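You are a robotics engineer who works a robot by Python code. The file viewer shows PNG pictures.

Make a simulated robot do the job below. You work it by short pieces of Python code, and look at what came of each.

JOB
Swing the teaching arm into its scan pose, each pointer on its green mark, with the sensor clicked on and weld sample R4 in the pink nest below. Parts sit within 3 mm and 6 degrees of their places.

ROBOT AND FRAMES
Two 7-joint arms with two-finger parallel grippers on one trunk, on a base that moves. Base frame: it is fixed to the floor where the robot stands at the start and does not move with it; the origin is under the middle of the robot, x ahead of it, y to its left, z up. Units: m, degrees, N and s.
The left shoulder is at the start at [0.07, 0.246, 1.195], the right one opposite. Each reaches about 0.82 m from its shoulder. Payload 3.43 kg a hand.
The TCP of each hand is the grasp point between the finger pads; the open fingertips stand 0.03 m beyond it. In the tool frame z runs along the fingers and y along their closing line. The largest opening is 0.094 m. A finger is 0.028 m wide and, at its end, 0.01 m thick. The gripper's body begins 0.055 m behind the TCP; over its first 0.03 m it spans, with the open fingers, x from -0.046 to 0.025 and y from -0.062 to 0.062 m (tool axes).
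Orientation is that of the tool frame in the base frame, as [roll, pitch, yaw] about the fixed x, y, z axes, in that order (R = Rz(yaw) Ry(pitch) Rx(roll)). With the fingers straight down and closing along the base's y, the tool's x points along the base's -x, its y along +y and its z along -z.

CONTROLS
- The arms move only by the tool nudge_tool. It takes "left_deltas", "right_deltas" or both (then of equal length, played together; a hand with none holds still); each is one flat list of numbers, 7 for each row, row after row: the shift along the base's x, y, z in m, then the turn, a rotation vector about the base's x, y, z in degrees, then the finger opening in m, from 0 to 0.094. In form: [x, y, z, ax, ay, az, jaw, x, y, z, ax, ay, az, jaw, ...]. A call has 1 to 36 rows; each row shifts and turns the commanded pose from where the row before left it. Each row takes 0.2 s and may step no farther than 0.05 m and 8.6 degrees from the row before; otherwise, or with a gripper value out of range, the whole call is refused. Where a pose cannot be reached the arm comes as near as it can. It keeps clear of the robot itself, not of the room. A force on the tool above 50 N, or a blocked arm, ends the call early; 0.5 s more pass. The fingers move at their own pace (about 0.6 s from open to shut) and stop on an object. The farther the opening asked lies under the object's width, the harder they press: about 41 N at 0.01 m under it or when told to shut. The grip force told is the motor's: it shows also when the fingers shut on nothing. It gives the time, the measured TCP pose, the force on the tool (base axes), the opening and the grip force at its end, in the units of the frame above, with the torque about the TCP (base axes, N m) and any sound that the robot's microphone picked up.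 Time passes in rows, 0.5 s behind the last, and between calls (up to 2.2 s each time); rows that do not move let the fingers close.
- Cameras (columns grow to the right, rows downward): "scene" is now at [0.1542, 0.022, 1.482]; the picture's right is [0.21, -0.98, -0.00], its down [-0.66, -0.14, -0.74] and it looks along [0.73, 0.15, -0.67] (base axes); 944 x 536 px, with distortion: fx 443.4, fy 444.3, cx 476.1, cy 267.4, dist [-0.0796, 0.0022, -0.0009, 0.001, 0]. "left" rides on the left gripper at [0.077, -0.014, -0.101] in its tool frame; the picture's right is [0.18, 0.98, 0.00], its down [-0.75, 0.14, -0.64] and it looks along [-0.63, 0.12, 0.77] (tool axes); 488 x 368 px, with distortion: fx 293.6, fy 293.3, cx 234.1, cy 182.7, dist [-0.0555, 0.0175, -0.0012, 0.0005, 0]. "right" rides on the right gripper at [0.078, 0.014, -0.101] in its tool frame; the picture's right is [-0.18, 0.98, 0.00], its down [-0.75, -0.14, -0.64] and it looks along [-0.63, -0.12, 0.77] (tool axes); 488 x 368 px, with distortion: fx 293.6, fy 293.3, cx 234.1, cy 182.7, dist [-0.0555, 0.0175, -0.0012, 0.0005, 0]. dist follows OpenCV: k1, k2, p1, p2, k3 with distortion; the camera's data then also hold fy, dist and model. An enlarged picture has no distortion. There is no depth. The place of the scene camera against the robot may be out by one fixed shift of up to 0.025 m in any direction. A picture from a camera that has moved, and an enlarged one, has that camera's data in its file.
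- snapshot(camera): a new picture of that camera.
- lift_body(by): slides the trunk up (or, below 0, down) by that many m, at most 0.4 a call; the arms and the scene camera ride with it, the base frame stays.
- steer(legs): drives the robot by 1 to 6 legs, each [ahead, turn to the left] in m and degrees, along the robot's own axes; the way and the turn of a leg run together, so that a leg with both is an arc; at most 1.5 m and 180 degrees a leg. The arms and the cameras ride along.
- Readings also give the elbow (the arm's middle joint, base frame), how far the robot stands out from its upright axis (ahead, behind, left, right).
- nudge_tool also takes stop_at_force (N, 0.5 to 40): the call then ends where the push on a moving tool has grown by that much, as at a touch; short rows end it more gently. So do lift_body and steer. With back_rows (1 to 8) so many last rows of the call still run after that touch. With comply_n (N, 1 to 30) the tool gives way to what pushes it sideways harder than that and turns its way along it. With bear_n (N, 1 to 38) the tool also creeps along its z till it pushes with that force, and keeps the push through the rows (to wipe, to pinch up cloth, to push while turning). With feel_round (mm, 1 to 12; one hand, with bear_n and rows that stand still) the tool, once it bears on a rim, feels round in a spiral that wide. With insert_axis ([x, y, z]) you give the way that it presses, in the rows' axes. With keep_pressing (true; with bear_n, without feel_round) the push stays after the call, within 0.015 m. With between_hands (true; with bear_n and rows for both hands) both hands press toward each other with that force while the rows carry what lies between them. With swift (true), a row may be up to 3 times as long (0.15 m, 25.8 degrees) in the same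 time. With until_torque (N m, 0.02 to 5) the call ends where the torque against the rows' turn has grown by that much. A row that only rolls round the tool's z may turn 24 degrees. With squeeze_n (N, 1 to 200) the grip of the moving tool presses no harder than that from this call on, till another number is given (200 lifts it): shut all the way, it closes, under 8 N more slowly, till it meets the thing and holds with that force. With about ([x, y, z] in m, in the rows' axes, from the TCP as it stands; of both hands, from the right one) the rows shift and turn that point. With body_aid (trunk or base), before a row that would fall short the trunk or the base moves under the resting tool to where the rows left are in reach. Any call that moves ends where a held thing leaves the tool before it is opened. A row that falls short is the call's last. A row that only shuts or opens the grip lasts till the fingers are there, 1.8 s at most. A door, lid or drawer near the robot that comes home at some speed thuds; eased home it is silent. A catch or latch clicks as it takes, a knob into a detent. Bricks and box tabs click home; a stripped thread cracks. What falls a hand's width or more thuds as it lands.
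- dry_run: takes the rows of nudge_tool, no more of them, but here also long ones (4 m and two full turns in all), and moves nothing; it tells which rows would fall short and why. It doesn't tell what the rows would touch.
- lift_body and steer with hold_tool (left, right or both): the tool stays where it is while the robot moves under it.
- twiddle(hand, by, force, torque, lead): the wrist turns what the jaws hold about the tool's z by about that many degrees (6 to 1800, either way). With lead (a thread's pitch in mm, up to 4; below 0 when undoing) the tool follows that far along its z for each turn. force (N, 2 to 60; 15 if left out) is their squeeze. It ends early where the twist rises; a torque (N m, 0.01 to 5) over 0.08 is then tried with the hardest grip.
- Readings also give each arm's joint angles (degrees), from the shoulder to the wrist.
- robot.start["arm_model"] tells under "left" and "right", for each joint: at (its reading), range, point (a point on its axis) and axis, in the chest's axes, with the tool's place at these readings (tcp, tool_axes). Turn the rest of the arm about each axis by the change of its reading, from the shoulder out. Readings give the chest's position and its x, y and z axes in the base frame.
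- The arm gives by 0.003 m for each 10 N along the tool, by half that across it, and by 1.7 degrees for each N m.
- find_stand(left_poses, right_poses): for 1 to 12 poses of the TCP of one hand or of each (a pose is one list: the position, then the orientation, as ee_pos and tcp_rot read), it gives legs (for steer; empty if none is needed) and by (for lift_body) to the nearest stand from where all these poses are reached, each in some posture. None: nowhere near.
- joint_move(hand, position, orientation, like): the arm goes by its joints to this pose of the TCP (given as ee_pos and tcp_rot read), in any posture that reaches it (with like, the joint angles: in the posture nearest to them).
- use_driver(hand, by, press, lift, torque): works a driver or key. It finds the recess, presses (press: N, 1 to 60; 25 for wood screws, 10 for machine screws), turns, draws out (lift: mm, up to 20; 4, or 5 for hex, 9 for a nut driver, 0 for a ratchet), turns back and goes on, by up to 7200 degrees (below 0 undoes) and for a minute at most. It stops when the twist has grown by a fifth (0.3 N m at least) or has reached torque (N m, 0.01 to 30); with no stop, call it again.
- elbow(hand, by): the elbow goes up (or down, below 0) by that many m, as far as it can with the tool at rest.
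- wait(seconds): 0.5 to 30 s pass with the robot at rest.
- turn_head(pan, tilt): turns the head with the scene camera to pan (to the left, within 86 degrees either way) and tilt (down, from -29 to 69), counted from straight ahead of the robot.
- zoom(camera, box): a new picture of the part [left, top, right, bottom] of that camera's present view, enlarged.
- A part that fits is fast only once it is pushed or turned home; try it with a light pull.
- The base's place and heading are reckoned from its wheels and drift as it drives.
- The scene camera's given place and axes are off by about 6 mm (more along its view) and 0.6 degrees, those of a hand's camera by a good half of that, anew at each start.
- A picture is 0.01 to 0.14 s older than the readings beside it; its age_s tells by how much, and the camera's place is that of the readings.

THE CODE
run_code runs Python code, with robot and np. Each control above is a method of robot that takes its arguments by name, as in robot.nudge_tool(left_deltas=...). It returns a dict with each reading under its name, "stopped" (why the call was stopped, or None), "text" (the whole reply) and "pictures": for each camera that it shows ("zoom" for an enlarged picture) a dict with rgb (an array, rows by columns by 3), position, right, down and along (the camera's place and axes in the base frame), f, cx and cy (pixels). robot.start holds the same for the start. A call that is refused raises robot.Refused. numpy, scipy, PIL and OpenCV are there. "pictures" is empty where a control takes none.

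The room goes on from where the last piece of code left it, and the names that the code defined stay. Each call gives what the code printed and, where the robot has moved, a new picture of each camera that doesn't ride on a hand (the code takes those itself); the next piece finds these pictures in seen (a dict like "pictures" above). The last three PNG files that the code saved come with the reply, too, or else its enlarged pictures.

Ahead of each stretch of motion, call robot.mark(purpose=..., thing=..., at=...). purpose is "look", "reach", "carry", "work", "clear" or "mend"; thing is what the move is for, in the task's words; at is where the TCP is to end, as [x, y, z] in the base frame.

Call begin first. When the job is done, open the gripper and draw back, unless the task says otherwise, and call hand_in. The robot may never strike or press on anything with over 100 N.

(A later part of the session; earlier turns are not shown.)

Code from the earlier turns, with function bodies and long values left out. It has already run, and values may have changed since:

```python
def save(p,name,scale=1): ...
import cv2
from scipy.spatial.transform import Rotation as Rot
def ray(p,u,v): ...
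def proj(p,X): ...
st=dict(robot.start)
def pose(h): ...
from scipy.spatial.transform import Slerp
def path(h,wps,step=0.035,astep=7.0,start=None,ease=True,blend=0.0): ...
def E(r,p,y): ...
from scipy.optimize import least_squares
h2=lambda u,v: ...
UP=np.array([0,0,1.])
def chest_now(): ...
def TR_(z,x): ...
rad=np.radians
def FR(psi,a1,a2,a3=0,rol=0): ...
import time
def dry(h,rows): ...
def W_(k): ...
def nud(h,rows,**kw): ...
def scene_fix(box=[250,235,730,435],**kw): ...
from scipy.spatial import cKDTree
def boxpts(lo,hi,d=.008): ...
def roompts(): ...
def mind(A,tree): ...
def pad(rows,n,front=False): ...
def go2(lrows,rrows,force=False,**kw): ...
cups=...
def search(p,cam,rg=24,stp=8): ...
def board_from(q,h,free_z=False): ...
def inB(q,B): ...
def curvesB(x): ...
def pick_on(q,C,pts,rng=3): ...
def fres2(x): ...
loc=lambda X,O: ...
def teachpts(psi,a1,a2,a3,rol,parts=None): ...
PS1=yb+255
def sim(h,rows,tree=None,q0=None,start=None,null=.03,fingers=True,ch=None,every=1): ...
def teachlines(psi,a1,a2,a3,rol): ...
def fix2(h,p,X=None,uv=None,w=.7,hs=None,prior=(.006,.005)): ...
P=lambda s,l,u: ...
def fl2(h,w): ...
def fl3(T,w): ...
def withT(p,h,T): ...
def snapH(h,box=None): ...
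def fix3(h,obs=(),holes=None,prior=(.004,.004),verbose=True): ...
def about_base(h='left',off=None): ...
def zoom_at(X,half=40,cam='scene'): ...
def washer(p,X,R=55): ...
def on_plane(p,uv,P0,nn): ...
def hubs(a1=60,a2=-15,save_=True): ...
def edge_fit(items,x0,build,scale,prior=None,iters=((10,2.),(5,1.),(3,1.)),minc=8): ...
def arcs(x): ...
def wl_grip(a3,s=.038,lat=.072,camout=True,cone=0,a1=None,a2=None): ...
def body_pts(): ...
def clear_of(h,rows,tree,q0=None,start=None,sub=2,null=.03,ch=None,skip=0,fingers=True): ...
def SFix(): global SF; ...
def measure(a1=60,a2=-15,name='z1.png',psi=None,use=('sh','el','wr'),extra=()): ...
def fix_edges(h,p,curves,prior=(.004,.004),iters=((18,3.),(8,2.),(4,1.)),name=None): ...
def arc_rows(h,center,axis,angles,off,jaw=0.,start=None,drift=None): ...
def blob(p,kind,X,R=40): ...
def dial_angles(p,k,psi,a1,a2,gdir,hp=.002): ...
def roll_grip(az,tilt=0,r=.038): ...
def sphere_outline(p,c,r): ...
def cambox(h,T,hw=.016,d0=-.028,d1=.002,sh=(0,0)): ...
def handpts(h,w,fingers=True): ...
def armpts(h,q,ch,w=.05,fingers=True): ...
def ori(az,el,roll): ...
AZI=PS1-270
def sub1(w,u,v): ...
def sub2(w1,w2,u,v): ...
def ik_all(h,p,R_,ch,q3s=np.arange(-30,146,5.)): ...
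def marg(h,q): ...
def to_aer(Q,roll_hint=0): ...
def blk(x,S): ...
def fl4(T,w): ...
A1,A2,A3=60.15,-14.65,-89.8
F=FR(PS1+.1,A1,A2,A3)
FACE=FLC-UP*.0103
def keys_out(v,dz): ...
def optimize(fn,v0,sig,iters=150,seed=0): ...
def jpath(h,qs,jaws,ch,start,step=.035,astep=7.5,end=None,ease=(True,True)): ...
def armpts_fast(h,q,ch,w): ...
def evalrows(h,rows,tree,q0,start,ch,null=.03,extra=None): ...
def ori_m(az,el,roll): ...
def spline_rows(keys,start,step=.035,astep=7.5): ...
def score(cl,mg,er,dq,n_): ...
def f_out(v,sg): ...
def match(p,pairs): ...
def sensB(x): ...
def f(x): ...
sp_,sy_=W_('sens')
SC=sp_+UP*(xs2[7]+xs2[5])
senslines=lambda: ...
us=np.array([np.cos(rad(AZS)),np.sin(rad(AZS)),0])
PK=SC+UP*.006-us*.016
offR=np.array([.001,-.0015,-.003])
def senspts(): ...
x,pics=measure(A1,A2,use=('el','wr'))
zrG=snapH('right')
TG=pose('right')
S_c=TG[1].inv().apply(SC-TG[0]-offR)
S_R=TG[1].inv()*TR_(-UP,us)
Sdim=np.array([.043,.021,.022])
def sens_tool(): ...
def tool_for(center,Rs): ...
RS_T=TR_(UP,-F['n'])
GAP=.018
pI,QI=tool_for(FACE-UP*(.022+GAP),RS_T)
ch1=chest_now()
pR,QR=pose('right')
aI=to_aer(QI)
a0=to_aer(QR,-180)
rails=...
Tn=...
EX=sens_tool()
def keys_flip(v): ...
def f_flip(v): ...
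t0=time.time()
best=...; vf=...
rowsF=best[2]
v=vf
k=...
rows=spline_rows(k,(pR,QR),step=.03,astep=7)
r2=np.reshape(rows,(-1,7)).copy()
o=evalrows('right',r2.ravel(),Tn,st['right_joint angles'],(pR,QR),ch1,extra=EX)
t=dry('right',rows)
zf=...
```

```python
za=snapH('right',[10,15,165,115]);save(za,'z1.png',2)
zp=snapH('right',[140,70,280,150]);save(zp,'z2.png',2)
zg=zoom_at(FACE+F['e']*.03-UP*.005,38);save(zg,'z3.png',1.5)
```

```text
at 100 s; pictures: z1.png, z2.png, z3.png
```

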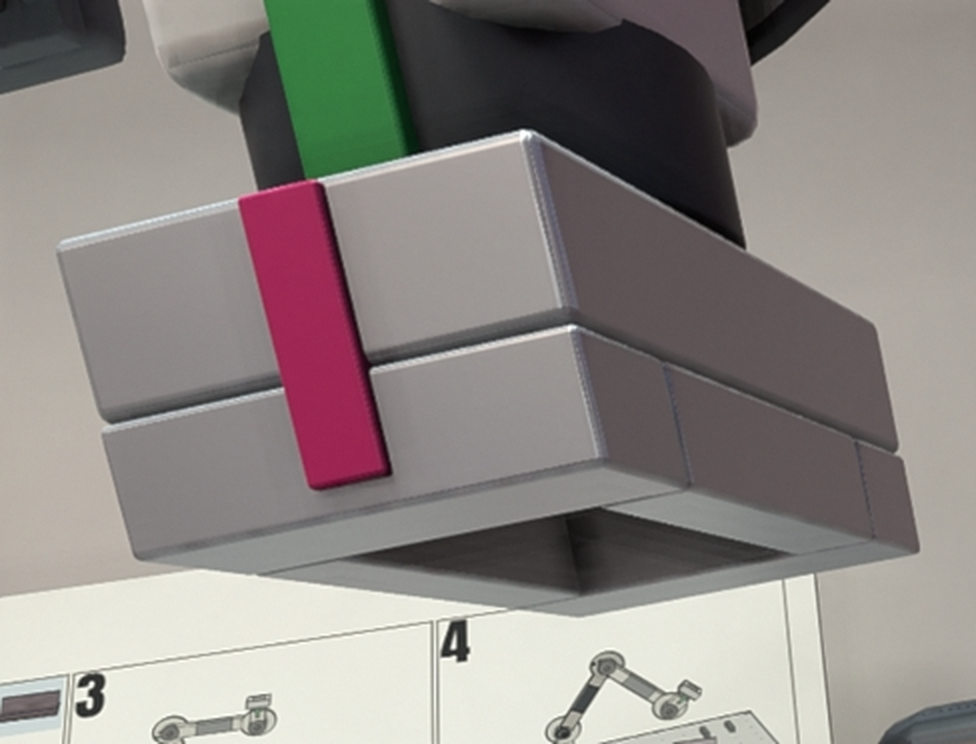

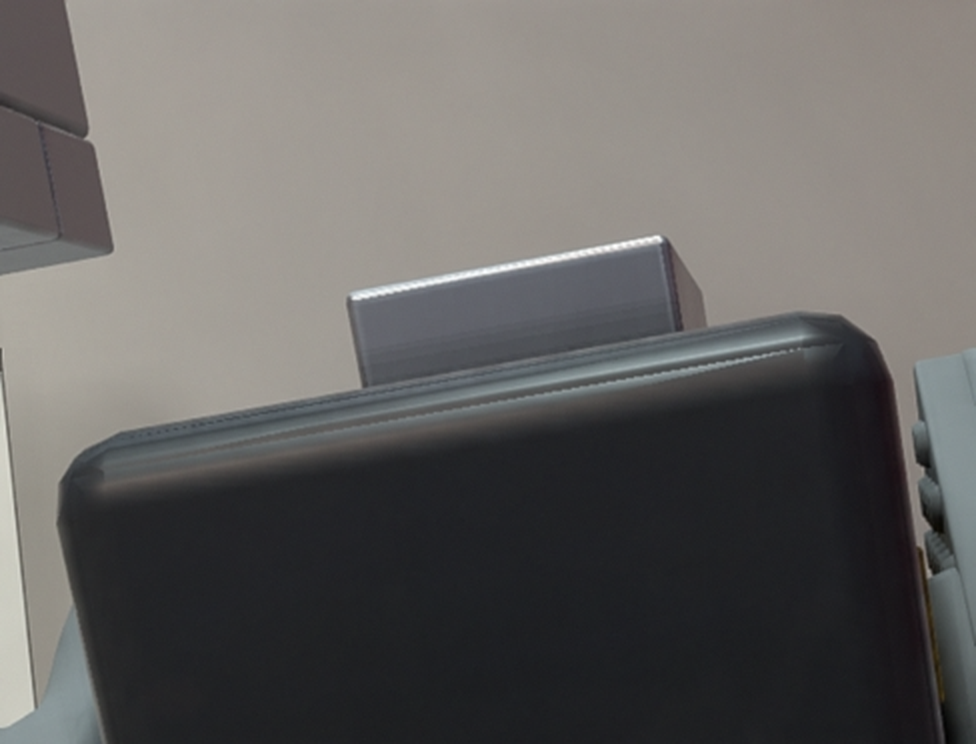

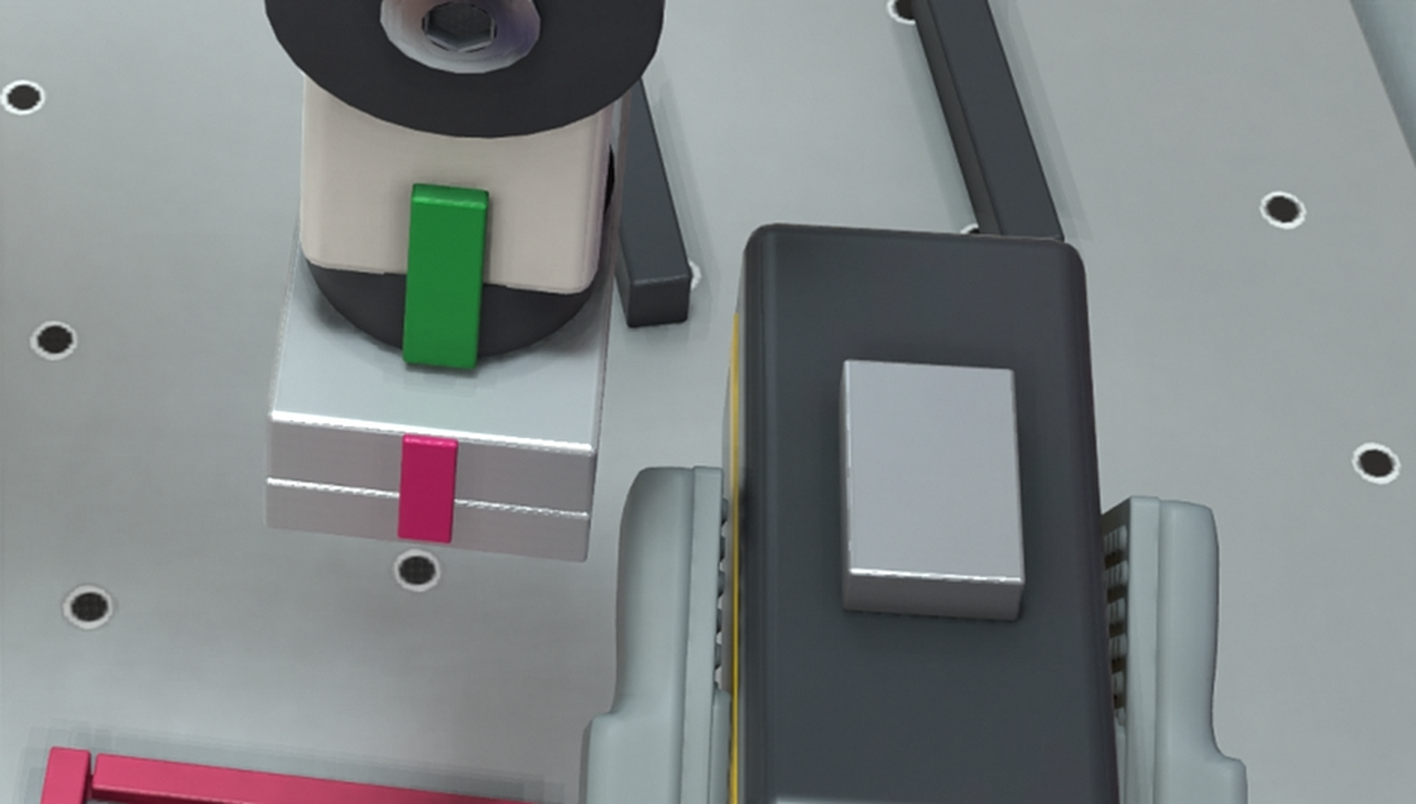

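```python
h15=lambda u,v:((u+.5)/1.5-.5,(v+.5)/1.5-.5)
RB=TR_(UP,-F['n'])
def joint_fit(obs,dims=None):
    """obs: (pic,is_hand,part,signs,uv). part b: block, s: socket, p: plug"""
    t,Q=pose('right');Rp0=Q*S_R;pp0=t+Q.apply(S_c)+Rp0.apply([0,0,.030])
    def pts(x,part,sg):
        a,b,hb,sa,sb,pa,pb,ph=x[18:26];sg=np.array(sg,float)
        if part in'bs': return x[6:9]+(Rot.from_rotvec(x[9:12])*RB).apply(sg*([a,b,hb] if part=='b' else[sa,sb,0]))
        return x[12:15]+(Rot.from_rotvec(x[15:18])*Rp0).apply(sg*[pa,pb,ph])
    d0=np.array([.0258,.0178,.021,.0155,.0095,.015,.009,.008]) if dims is None else dims
    def f(x):
        T=(t+x[:3],Rot.from_rotvec(x[3:6])*Q);r=[]
        for p,hand,part,sg,uv in obs: r.append(((proj(withT(p,'right',T) if hand else p,pts(x,part,sg))-np.array(uv))/(1.0 if hand else .7)).ravel())
        r+=[x[:3]/.004,x[3:6]/.005,x[9:12]/.01,x[15:18]/.012,(x[12:15]-pp0-x[:3])/.003,(x[18:26]-d0)/(.001 if dims is None else .0001),(x[6:9]-FACE)/.003]
        return np.concatenate(r)
    s=least_squares(f,np.r_[np.zeros(6),FACE,0,0,0,pp0,0,0,0,d0],x_scale=.01,loss='soft_l1');x=s.x
    Rb=Rot.from_rotvec(x[9:12])*RB;Rp=Rot.from_rotvec(x[15:18])*Rp0;Ci=np.linalg.inv(s.jac.T@s.jac);Jd=np.zeros((3,26));Jd[:,12:15]=np.eye(3);Jd[:,6:9]=-np.eye(3)
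    print('tool true-read',x[:3].round(4),np.degrees(x[3:6]).round(2));print('face',x[6:9].round(4),'block tilt',np.degrees(x[9:12]).round(2),'dims',x[18:].round(4))
    print('plug top rel face (away,left,up)',Rb.inv().apply(x[12:15]-x[6:9]).round(4),'sd',np.sqrt(np.diag(Jd@Ci@Jd.T)).round(4),'rot',np.degrees((Rb.inv()*Rp).as_rotvec()).round(2))
    print('plug vs in-hand model',(x[12:15]-pp0).round(4),np.degrees(x[15:18]).round(2),'res',s.fun[:-26].round(1))
    return x,Rb,Rp
obs=[(za,1,'b',[(-1,1,1),(-1,-1,1),(1,-1,1),(-1,1,0),(-1,-1,0),(1,-1,0),(1,1,0)],[h2(*a) for a in[(56,243),(529,126),(877,323),(134,560),(606,464),(921,552),(578,617)]]),
 (za,1,'s',[(-1,1,0),(-1,-1,0),(1,-1,0),(1,1,0)],[h2(*a) for a in[(344,560),(603,507),(788,555),(583,596)]]),
 (zg,0,'b',[(-1,1,1),(-1,-1,1),(-1,1,0),(-1,-1,0)],[h15(*a) for a in[(269,413),(595,448),(265,526),(586,562)]]),
 (zp,1,'p',[(-1,1,0),(-1,-1,0),(1,-1,0)],[h2(*a) for a in[(346,295),(666,233),(702,292)]]),
 (zg,0,'p',[(1,1,0),(1,-1,0),(-1,1,0),(-1,-1,0),(-1,1,-1),(-1,-1,-1)],[h15(*a) for a in[(845,360),(1014,369),(847,571),(1024,581),(843,609),(1019,619)]])]
xj,Rb,Rp=joint_fit(obs);DIM=xj[18:].copy()
```

```text
tool true-read [-0.0003 -0.0002  0.0001] [-0.01  0.15 -0.09]
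face [ 0.5744 -0.1982  1.0321] block tilt [ 0.19  0.32 -0.04] dims [0.0256 0.0177 0.0207 0.0147 0.0104 0.0149 0.0099 0.0074]
plug top rel face (away,left,up) [ 0.0007 -0.0565 -0.0121] sd [0.0003 0.0003 0.0003] rot [-1.02  0.51  2.88]
plug vs in-hand model [ 0.0006  0.0003 -0.0022] [-0.46  1.02 -0.02] res [-1.  -0.5  0.9 -0.2 -0.6 -0.3  2.1  0.1 -0.4 -0.2 -0.2  1.   0.6  1.1
  0.7 -0.4 -1.3  0.3  3.1 -0.2 -0.9 -0.1 -1.7  0.6  1.2  1.4  0.5 -0.6
 -0.8 -1.2 -0.6  0.4  0.1  0.   0.2 -0.4 -0.4 -0.2 -0.1  0.2  1.3 -0.2
  0.6  0.1  0.2 -0.1 -1.3  0.1]
at 100 s; pictures: none, as the robot has not moved
```

```python
def plug_move(x,Rb,rel_target,rot_rel,n_=None,step=.014):
    """rows that take the plug top to rel_target (block frame) and turn it by rot_rel (block frame, degrees)"""
    t,Q=pose('right');pt=x[12:15]-x[:3];D=Rot.from_rotvec(Rb.apply(rad(rot_rel)));goal=x[6:9]+Rb.apply(rel_target)-x[:3]
    return goal+D.apply(t-pt),D*Q
pg,Qg=plug_move(xj,Rb,[0,0,-.005],[.8,-.1,-2.9]);t,Q=pose('right')
rows=path('right',[(t+(pg-t)*[.5,.5,.2],Slerp([0,1],Rot.concatenate([Q,Qg]))(.5),0),(pg,Qg,0)],step=.013,start=(t,Q,0));print(pg,dry('right',rows))
r=nud('right',rows);print(st['left_contact_force'])
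SF=scene_fix([115,240,660,500])
za=snapH('right',[140,25,300,145]);save(za,'z1.png',2)
zg=zoom_at(FACE-UP*.005,38);save(zg,'z2.png',1.5)
```

```text
[ 0.558  -0.1958  0.9938] every row is in reach
stopped: None t 101.8
right pos [0.5578, -0.1953, 0.9957] rot [-1.6, -60.2, 174.0] F [0.4, -0.2, -1.3] T [0.01, 0.02, -0.01] w 0.0458 g 41.6 q [37.2, 23.6, 89.9, 105.7, 137.8, -117.7, -45.3] elb [0.3467, -0.4993, 0.9609]
[-1.1, -0.7, 0.0]
scene fix n 68 rms 0.06 [ 0.0016 -0.0018  0.0022] [-0.02 -0.02  0.  ]
at 102 s; pictures: scene, z1.png, z2.png
```

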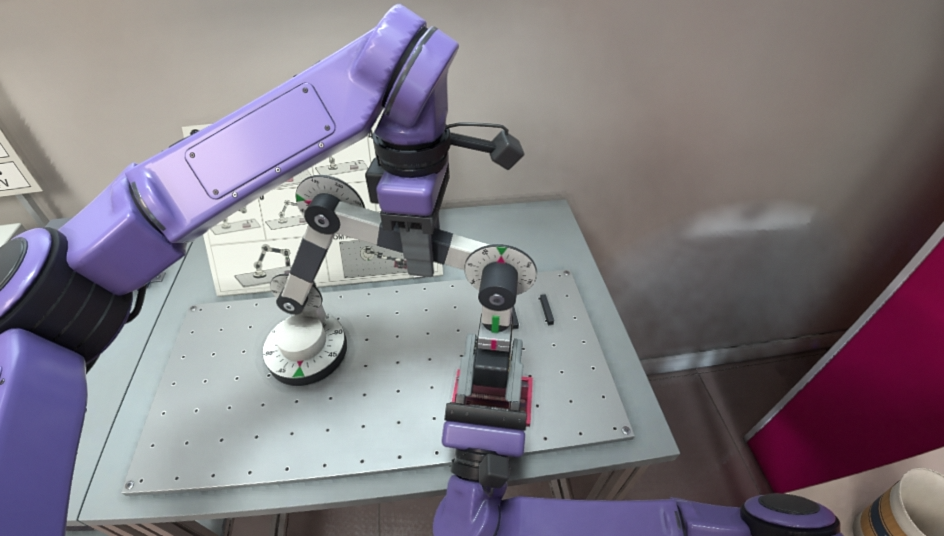

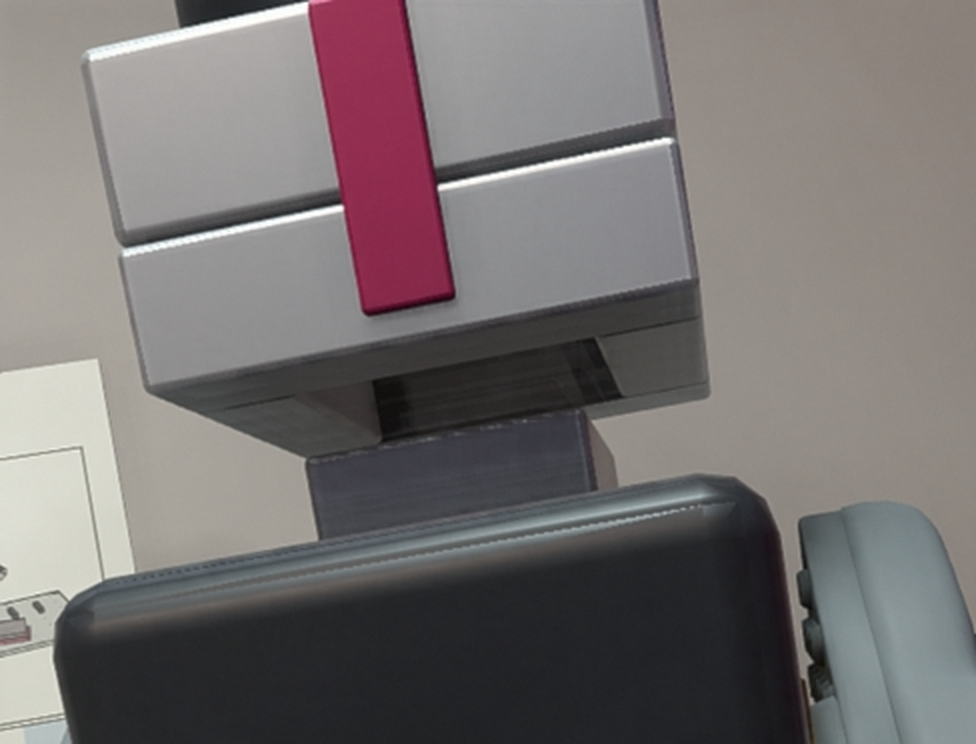

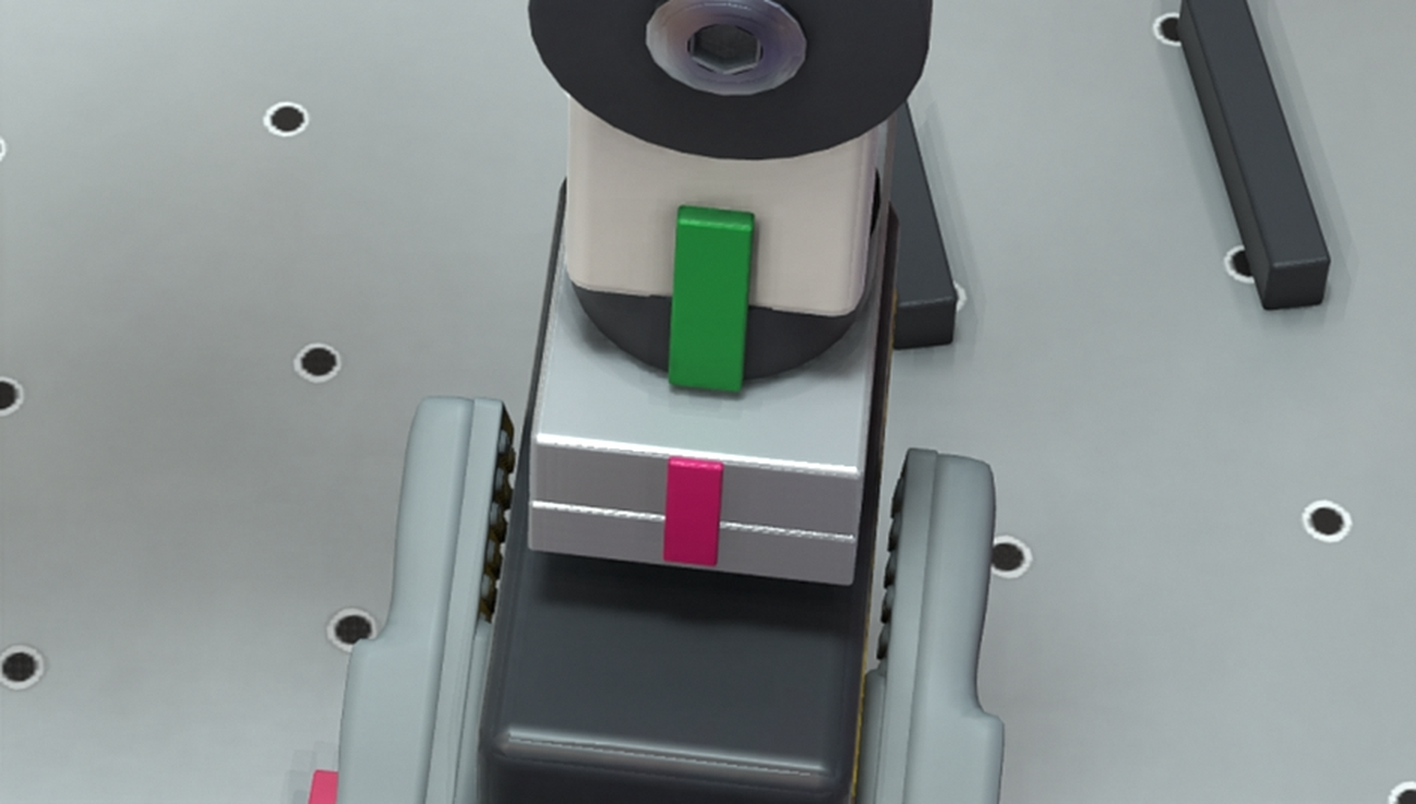

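```python
t_prev=(np.array([0.5511,-0.2532,0.9866])+xj[:3],Rot.from_rotvec(xj[3:6])*E(-0.1,-60.2,175.4))
PLUG_T=(t_prev[1].inv().apply(xj[12:15]-t_prev[0]),t_prev[1].inv()*Rp)
def tool_pt(p,uv,T,axis,val):
    o,d=ray(p,*uv);o=T[1].inv().apply(o-T[0]);d=T[1].inv().apply(d);return o+d*(val-o[axis])/d[axis]
ft=[tool_pt(zf,h15(*a),t_prev,0,.0135) for a in[(716,427),(1027,449)]]
hl=[t_prev[1].inv().apply(on_plane(zf,h15(*a),xj[12:15]-UP*.0085,UP)-t_prev[0]) for a in[(757,684),(999,694)]]
print(ft,hl,PLUG_T[1].inv().apply(np.array(hl)-PLUG_T[0]))
def refit(hand_obs,scene_blk,scene_tool,x_prev):
    t,Q=pose('right');a,b,hb,sa,sb=DIM[:5]
    def bp(x,part,sg): return x[6:9]+(Rot.from_rotvec(x[9:12])*RB).apply(np.array(sg,float)*([a,b,hb] if part=='b' else[sa,sb,0]))
    def f(x):
        T=(t+x[:3],Rot.from_rotvec(x[3:6])*Q);r=[((proj(withT(p,'right',T),bp(x,part,sg))-np.array(uv))/1.).ravel() for p,part,sg,uv in hand_obs]
        p,sg,uv=scene_blk;r.append(((proj(p,bp(x,'b',sg))-np.array(uv))/.7).ravel())
        if scene_tool: p,X,uv=scene_tool;r.append(((proj(p,T[0]+T[1].apply(X))-np.array(uv))/1.2).ravel())
        r+=[x[:3]/.002,(x[3:6]-xj[3:6])/.003,(x[6:9]-x_prev[6:9])/.001,(x[9:12]-x_prev[9:12])/.005];return np.concatenate(r)
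    s=least_squares(f,np.r_[np.zeros(6),x_prev[6:12]],x_scale=.01,loss='soft_l1');x=s.x;T=(t+x[:3],Rot.from_rotvec(x[3:6])*Q)
    Rb=Rot.from_rotvec(x[9:12])*RB;pt=T[0]+T[1].apply(PLUG_T[0]);Rp_=T[1]*PLUG_T[1]
    print('true-read',x[:3].round(4),np.degrees(x[3:6]).round(2),'face',x[6:9].round(4),np.degrees(x[9:12]).round(2))
    print('plug top rel (away,left,up)',Rb.inv().apply(pt-x[6:9]).round(4),'rot',np.degrees((Rb.inv()*Rp_).as_rotvec()).round(2),'by first model',np.degrees((Rb.inv()*T[1]*S_R).as_rotvec()).round(2),s.fun[:-12].round(1))
    return np.r_[x,pt],Rb
ho=[(za,'b',[(-1,1,1),(-1,1,0),(-1,-1,0),(1,-1,0)],[h2(*a) for a in[(81,50),(145,392),(699,284),(712,397)]]),(za,'s',[(-1,1,0),(-1,-1,0),(1,-1,0),(1,1,0)],[h2(*a) for a in[(290,396),(597,338),(622,397),(383,441)]])]
sb_=(zg,[(-1,1,1),(-1,-1,1),(-1,1,0),(-1,-1,0)],[h15(*a) for a in[(533,435),(860,470),(528,549),(852,585)]])
x2,Rb=refit(ho,sb_,None,xj)
x2,Rb=refit(ho,sb_,(zg,np.array(ft+hl),[h15(*a) for a in[(503,402),(908,450),(508,739),(826,773)]]),xj)
```

```text
[array([ 0.0135, -0.0244,  0.03  ]), array([0.0135, 0.0232, 0.0299])] [array([ 0.0333, -0.0179, -0.0087]), array([ 0.0327,  0.0172, -0.0076])] [[-0.0407  0.0176 -0.0089]
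 [-0.0396 -0.0175 -0.0094]]
true-read [-0.0006  0.0003 -0.0009] [-0.02  0.28 -0.13] face [ 0.5742 -0.1981  1.0324] [0.21 0.36 0.07]
plug top rel (away,left,up) [-0.0003  0.001  -0.0045] rot [-0.29  0.62  0.02] by first model [ 0.22 -0.2  -0.05] [-1.8 -0.7  0.8  0.3 -0.5  0.2 -0.3  0.7  4.4 -0.6 -0.9 -0.4  0.8  0.
  0.2  0.8 -1.5  0.9  1.6  1.3  1.5 -0.9 -1.5 -1.7]
true-read [-0.0012  0.     -0.0012] [-0.09  0.24 -0.13] face [ 0.5742 -0.1983  1.0323] [ 0.18  0.39 -0.08]
plug top rel (away,left,up) [-0.0009  0.0009 -0.0047] rot [-0.32  0.54  0.17] by first model [ 0.2  -0.28  0.09] [-1.5  0.   0.7 -0.  -2.2  0.1 -0.7  0.8  4.1 -0.8 -2.  -0.5  0.3  0.
  0.3  0.7 -0.5  0.9  2.5  1.8  2.6 -0.8 -0.5 -1.1 -2.1  0.3  0.1  0.2
 -1.   0.1 -0.2 -3. ]
at 102 s; pictures: none, as the robot has not moved
```

```python
d=Rb.apply([.0006,-.0009,0]);up_=Rb.apply([0,0,1.])
robot.mark(purpose='work',thing='sensor',at=list(pose('right')[0]+up_*.012))
rows=[[*(d+up_*.001),0,0,0,0],[*(up_*.001),0,0,0,0],[*(up_*.0015),0,0,0,0],[*(up_*.0015),0,0,0,0],[*(up_*.0015),0,0,0,0],[*(up_*.0015),0,0,0,0],[*(up_*.001),0,0,0,0]]
r=nud('right',rows,stop_at_force=5);print(st['left_contact_force'],st['left_ee_pos'])
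SF=scene_fix([115,240,660,500])
za=snapH('right',[140,25,300,145]);save(za,'z1.png',2)
zg=zoom_at(FACE-UP*.005,38);save(zg,'z2.png',1.5)
```

```text
stopped: None t 103.6
right pos [0.5593, -0.1954, 1.0049] rot [-1.8, -59.8, 174.0] F [-0.4, -0.2, -2.0] T [-0.02, 0.04, 0.02] w 0.0458 g 41.3 q [38.0, 24.1, 90.2, 106.9, 137.9, -117.3, -46.2] elb [0.3502, -0.5007, 0.9661]
[-0.4, -1.6, -0.4] [0.6175, -0.1166, 1.1377]
scene fix n 68 rms 0.08 [ 0.0016 -0.0018  0.0022] [-0.03 -0.02  0.  ]
at 104 s; pictures: scene, z1.png, z2.png
```

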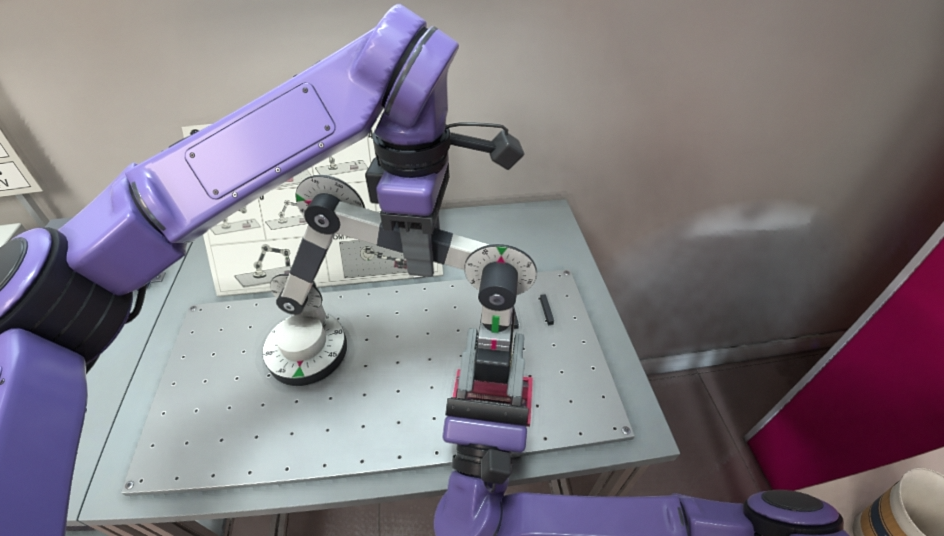

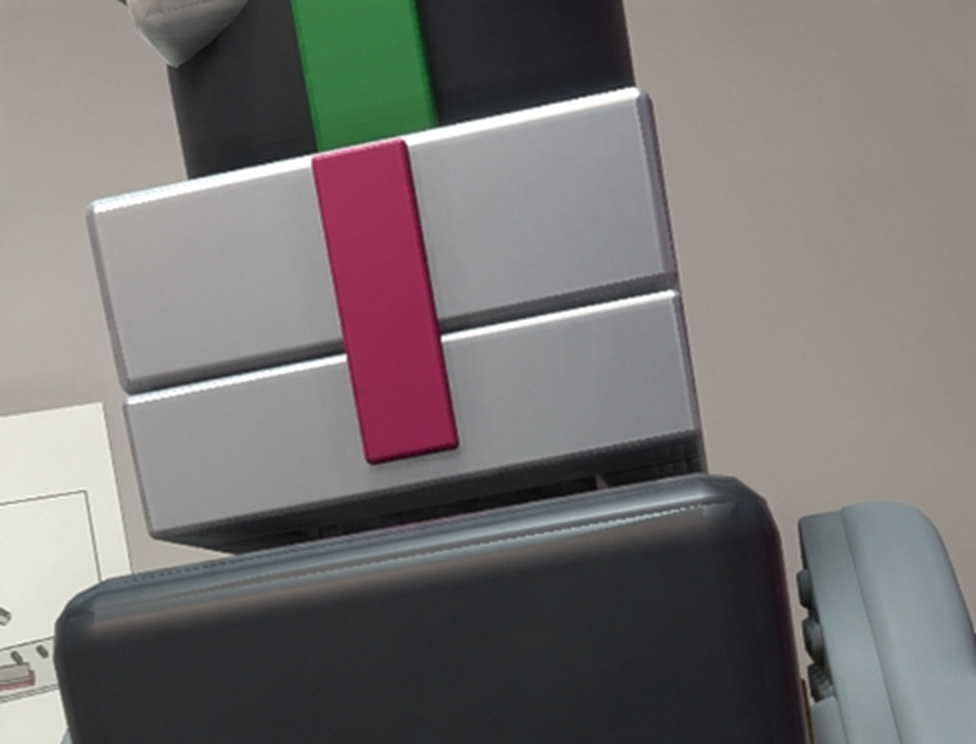

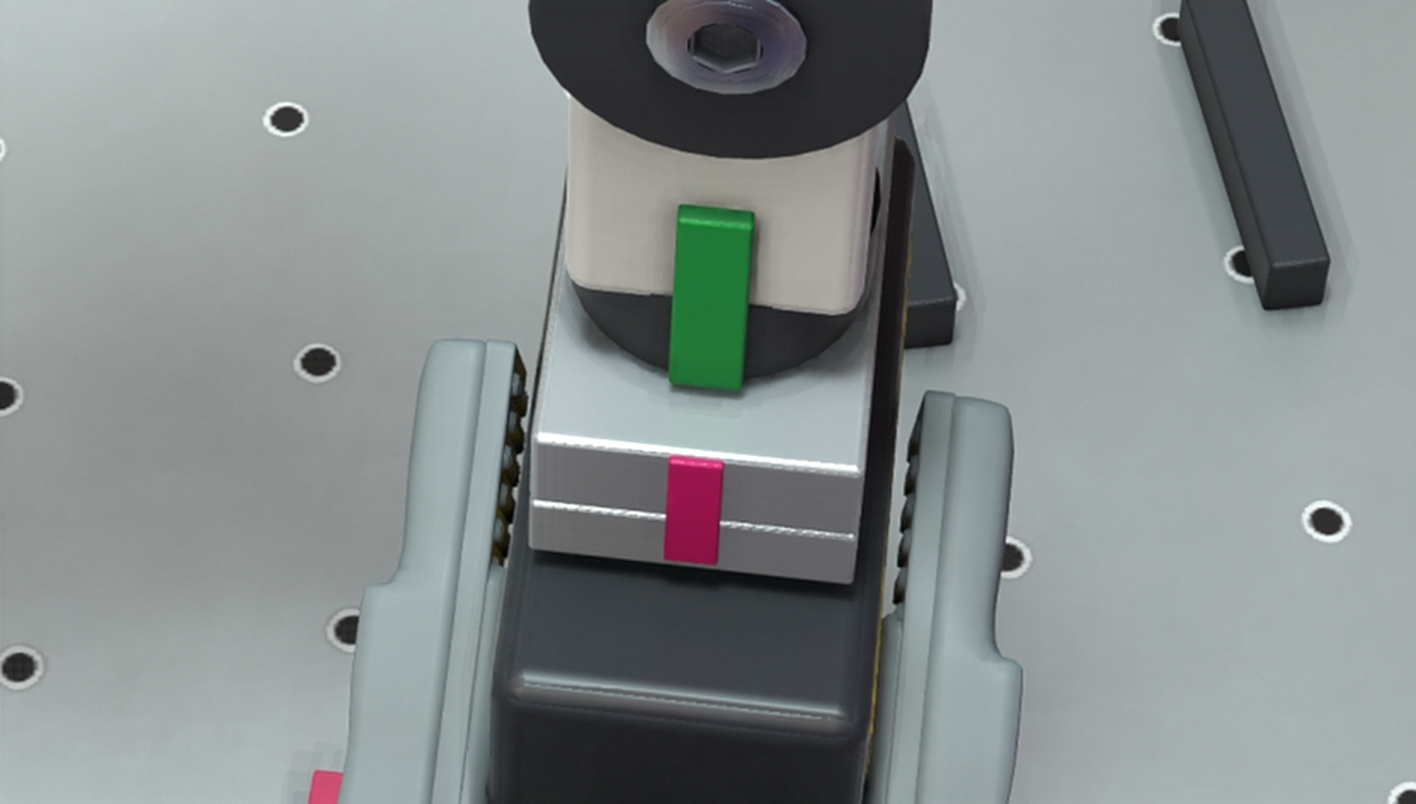

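```python
rows=[[*(up_*.001),0,0,0,0]]*8
r=nud('right',rows,stop_at_force=16);print(st['left_contact_force'],st['left_ft_torque'],st['left_ee_pos']);print(r['text'][-120:])
SF=scene_fix([115,240,660,500])
za=snapH('right',[140,25,300,145]);save(za,'z1.png',2)
zg=zoom_at(FACE-UP*.005,38);save(zg,'z2.png',1.5)
```

```text
stopped: stopped in row 8 (right hand): the force on the tool changed by as much as was asked; the commanded pose now lies on the row's line, as far along as the tool got t 106.0
right pos [0.5596, -0.1961, 1.0078] rot [-0.7, -60.0, 173.1] F [-0.5, -0.6, -3.4] T [-0.08, 0.08, 0.0] w 0.0458 g 41.3 q [39.2, 24.5, 89.4, 107.8, 139.2, -118.0, -46.8] elb [0.3504, -0.5037, 0.9682]
>> heard: snap
[1.1, 0.2, 1.4] [0.03, 0.06, -0.01] [0.6196, -0.1142, 1.1393]
on the tool changed by as much as was asked; the commanded pose now lies on the row's line, as far along as the tool got
scene fix n 66 rms 0.09 [ 0.0015 -0.0018  0.0022] [-0.02 -0.02  0.  ]
at 106 s; pictures: scene, z1.png, z2.png
```

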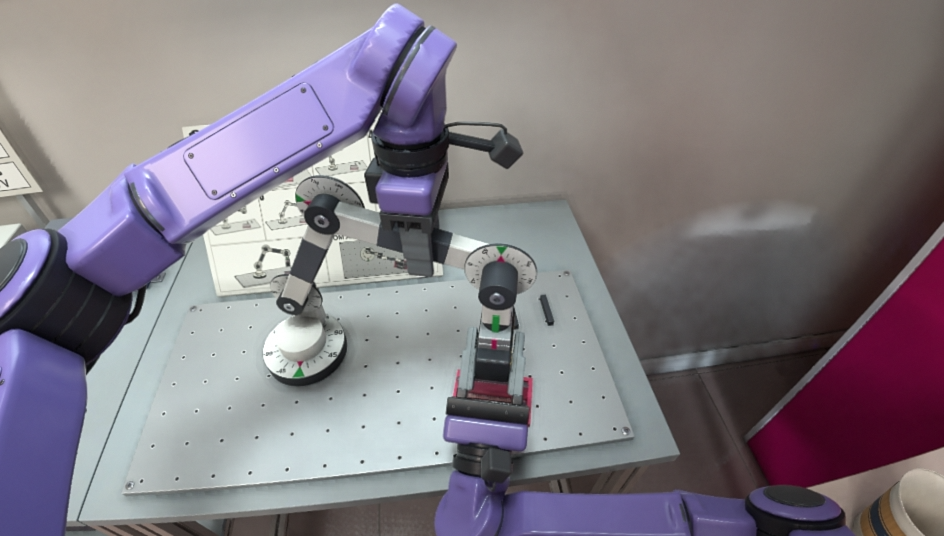

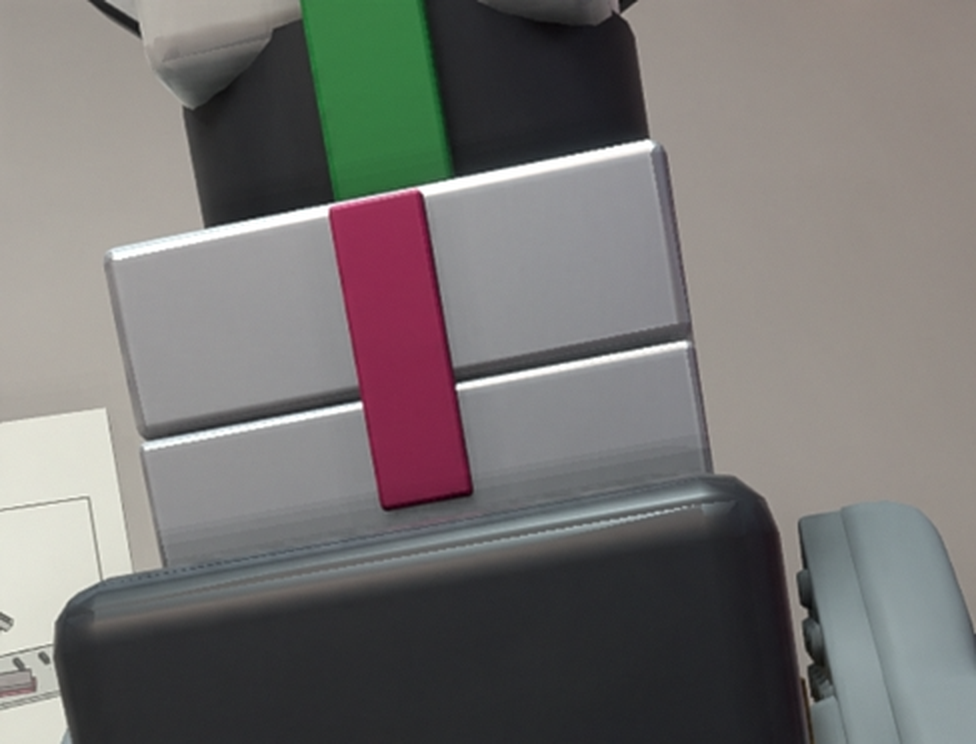

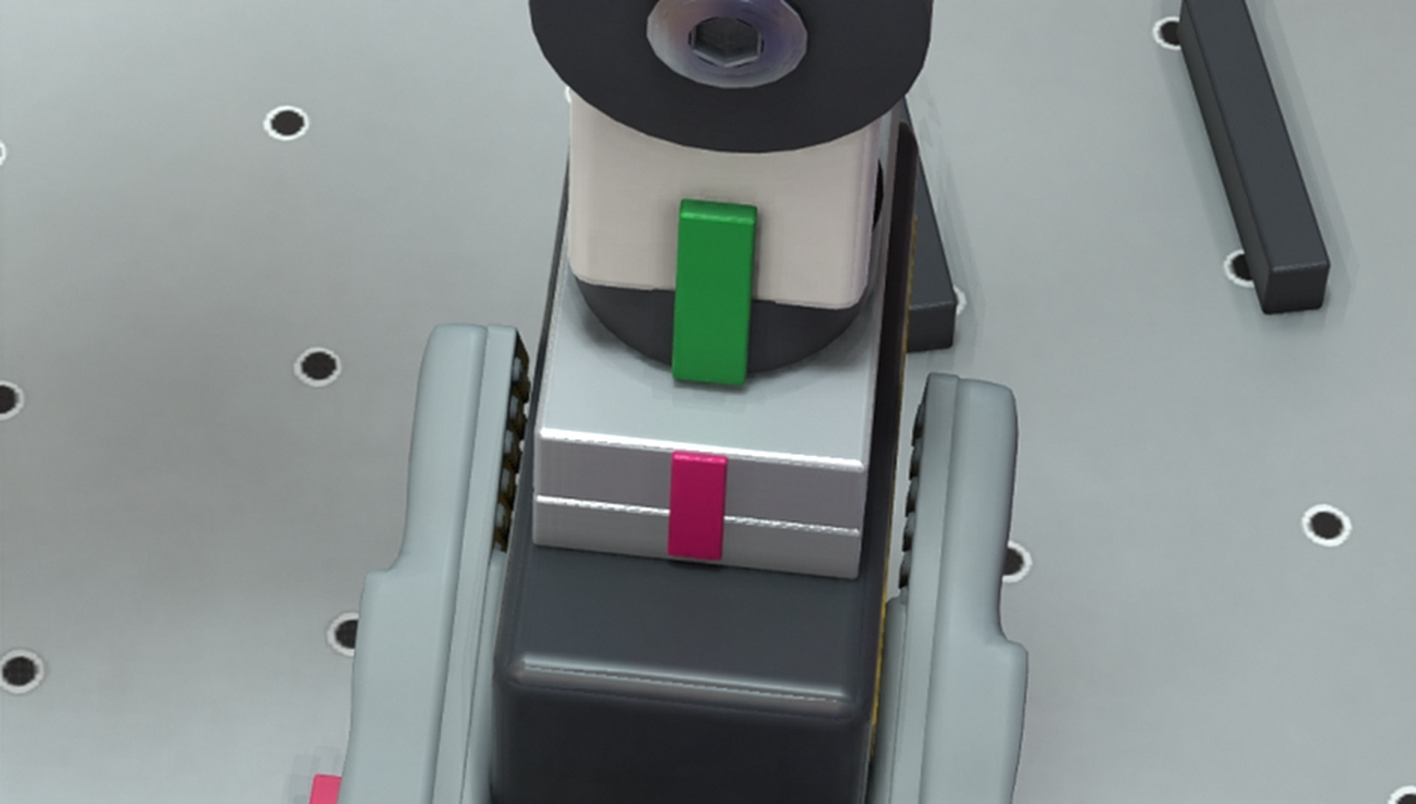

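```python
za0=za
r=nud('right',[[*(-up_*.001),0,0,0,0]]*2+[[0,0,0,0,0,0,0]]*2);print(st['left_contact_force'],st['left_ee_pos'])
SF=scene_fix([115,240,660,500])
za=snapH('right',[140,25,300,145]);save(za,'z1.png',2)
print(cv2.phaseCorrelate(za0['rgb'][60:230,60:340].mean(2),za['rgb'][60:230,60:340].mean(2)))
```

```text
stopped: None t 106.9
right pos [0.5591, -0.1954, 1.0082] rot [-1.0, -60.0, 173.4] F [-1.6, 0.0, 2.3] T [-0.23, 0.02, -0.01] w 0.0458 g 41.1 q [39.1, 24.4, 89.5, 107.6, 139.2, -118.0, -46.6] elb [0.3523, -0.5006, 0.968]
[3.5, 0.1, 0.4] [0.6195, -0.1144, 1.1389]
scene fix n 66 rms 0.1 [ 0.0015 -0.0018  0.0022] [-0.02 -0.02  0.  ]
((-0.029143537912830197, -0.02393810475203395), 1.0096906198768412)
at 107 s; pictures: scene, z1.png
```

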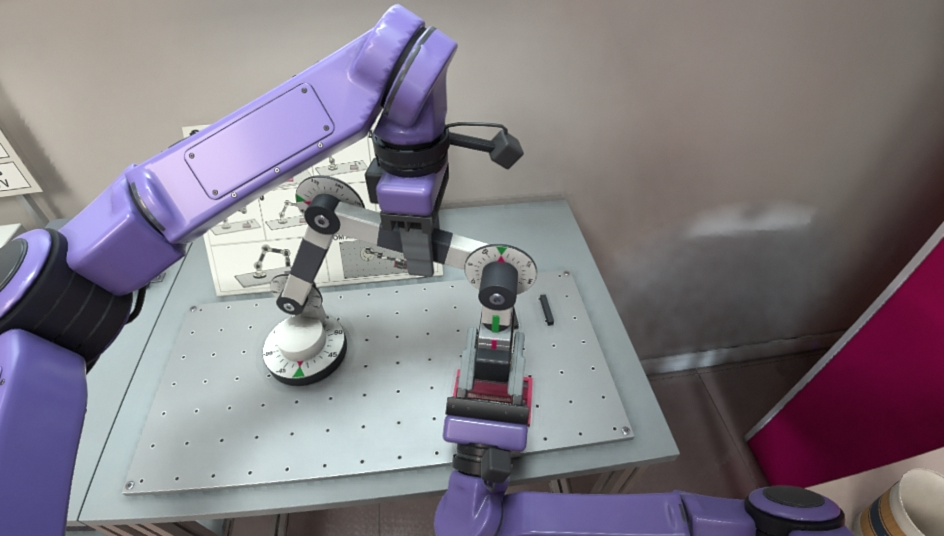

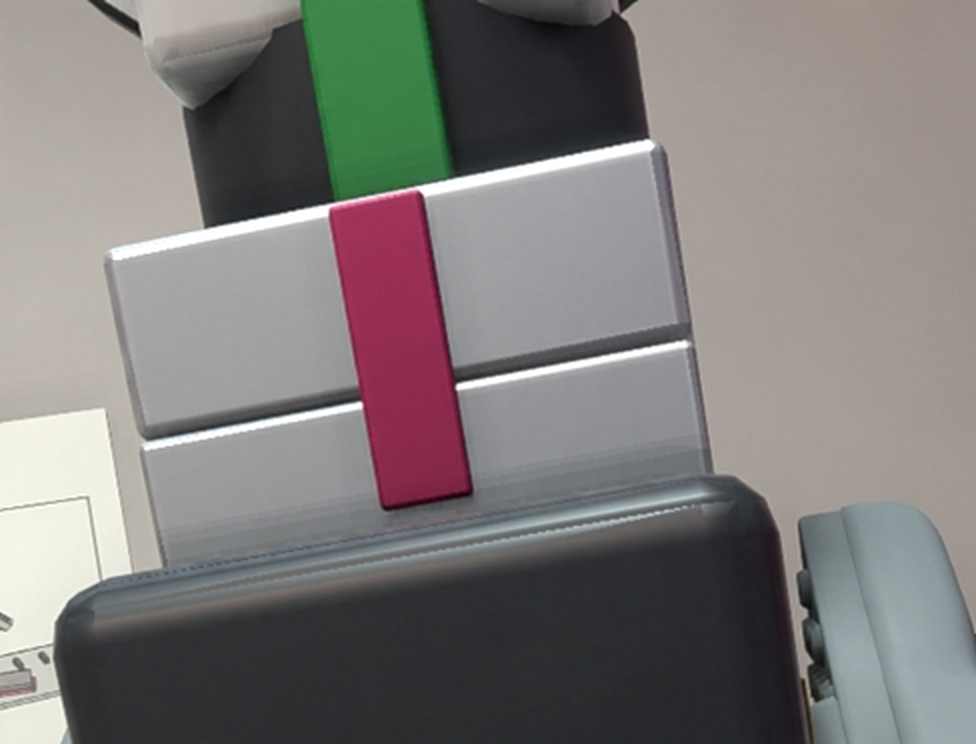

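```python
zr3=snapH('right');save(zr3,'z1.png',2)
zsh=zoom_at(F['S'],40);save(zsh,'z2.png')
zg=zoom_at(FACE-UP*.005,38);za2=snapH('right',[130,0,310,145]);save(za2,'z3.png',2)
pn,yn=W_('nest');Fn=FR(PS1,60,-15,-90);print('nest',pn,'nominal face',Fn['W']+Fn['n']*.0432-UP*.081)
```

```text
nest [ 0.5747 -0.1989  0.8693] nominal face [ 0.5742 -0.1988  1.0317]
at 107 s; pictures: z1.png, z2.png, z3.png
```

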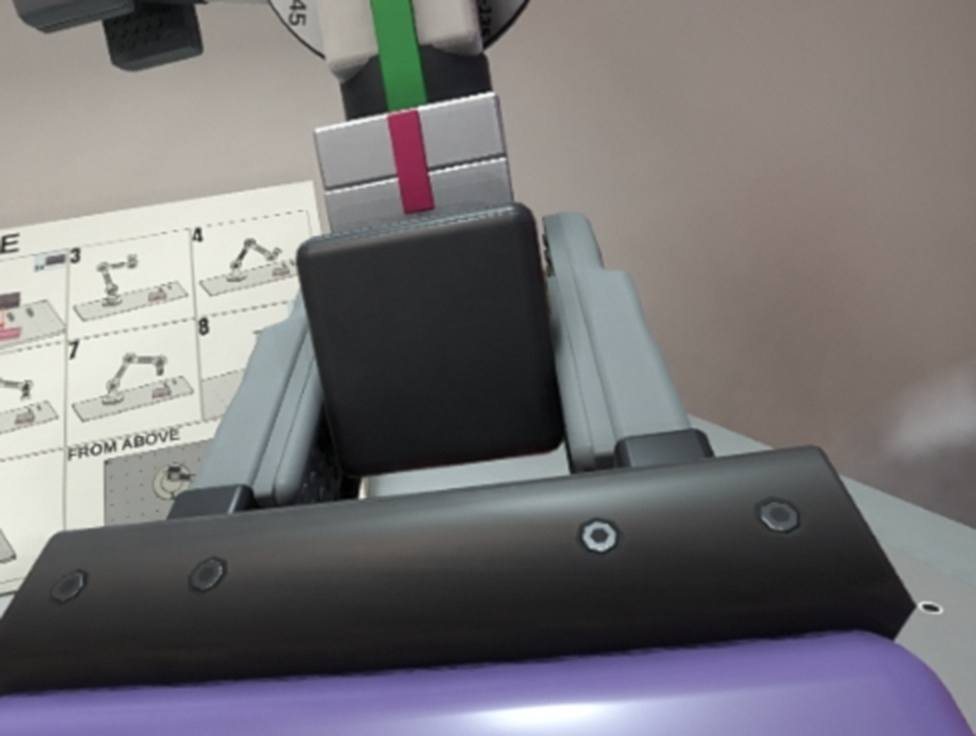

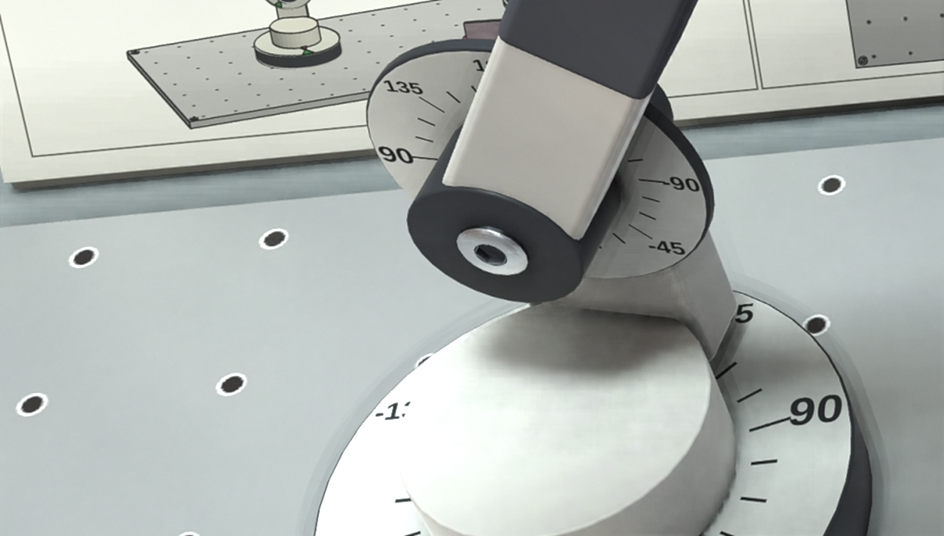

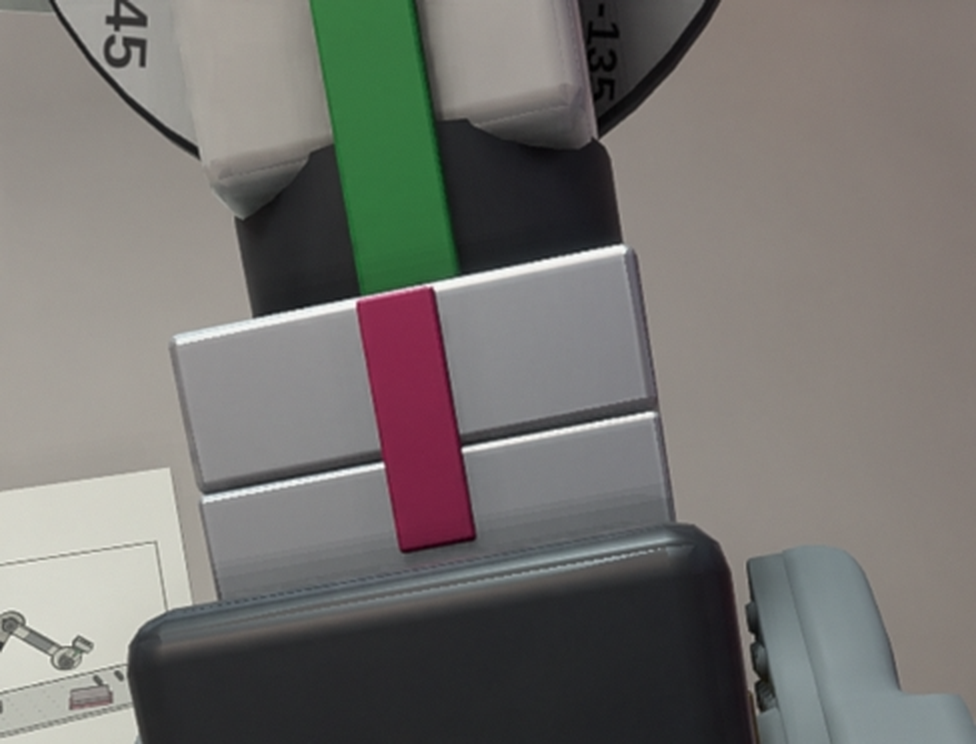

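```python
pR,QR=pose('right');aR=to_aer(QR);SCN=np.array([.5745,-.1987,1.0105])
sensW=SCN+RB.apply(boxpts(-Sdim,Sdim,.004))
Tf=cKDTree(np.r_[teachpts(PS1,60.1,-14.8,-90,0),sensW,roompts(),cups]);mark_pt=Fn['S']+Fn['n']*-.0295+Fn['d'](rad(240))*.032
for end,az,el in[([.465,-.165,1.01],8,26),([.47,-.15,1.01],14,24),([.47,-.13,1.02],18,20),([.455,-.19,1.01],10,26)]:
    k=[(pR,*aR,.072),(pR+F['n']*.065,*aR,.075),(np.array(end),az,el,0,.08)]
    rows=[0,0,0,0,0,0,.07]+spline_rows(k,(pR,QR),step=.025,astep=6)
    clear_of('right',rows,Tf);cam=withT(zr3,'right',(np.array(end),ori(az,el,0)));print(dry('right',rows),proj(cam,mark_pt)*2,cam['position'])
```

```text
clear mm [11, 12, 13, 16, 16, 22, 25, 24] margin 22 err 0.0 q [  36   28   80  122  132 -112  -52]
every row is in reach [[181.5487 401.9672]] [ 0.3478 -0.1996  1.0344]
 clear mm [11, 12, 13, 16, 14, 18, 20, 18, 17] margin 21 err 0.0 q [  39   28   78  123  133 -106  -53]
every row is in reach [[242.1041 375.2759]] [ 0.3579 -0.1964  1.0386]
 clear mm [11, 12, 13, 15, 14, 17, 19, 19, 18, 17] margin 19 err 0.0 q [  41   27   79  125  137 -102  -57]
every row is in reach [[293.7309 351.1431]] [ 0.3636 -0.1834  1.0569]
 clear mm [11, 11, 11, 14, 20, 30, 34, 36] margin 17 err 0.0 q [  37   34   77  127  130 -111  -50]
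every row is in reach [[181.3982 395.2895]] [ 0.3391 -0.2286  1.0344]
at 107 s; pictures: scene
```

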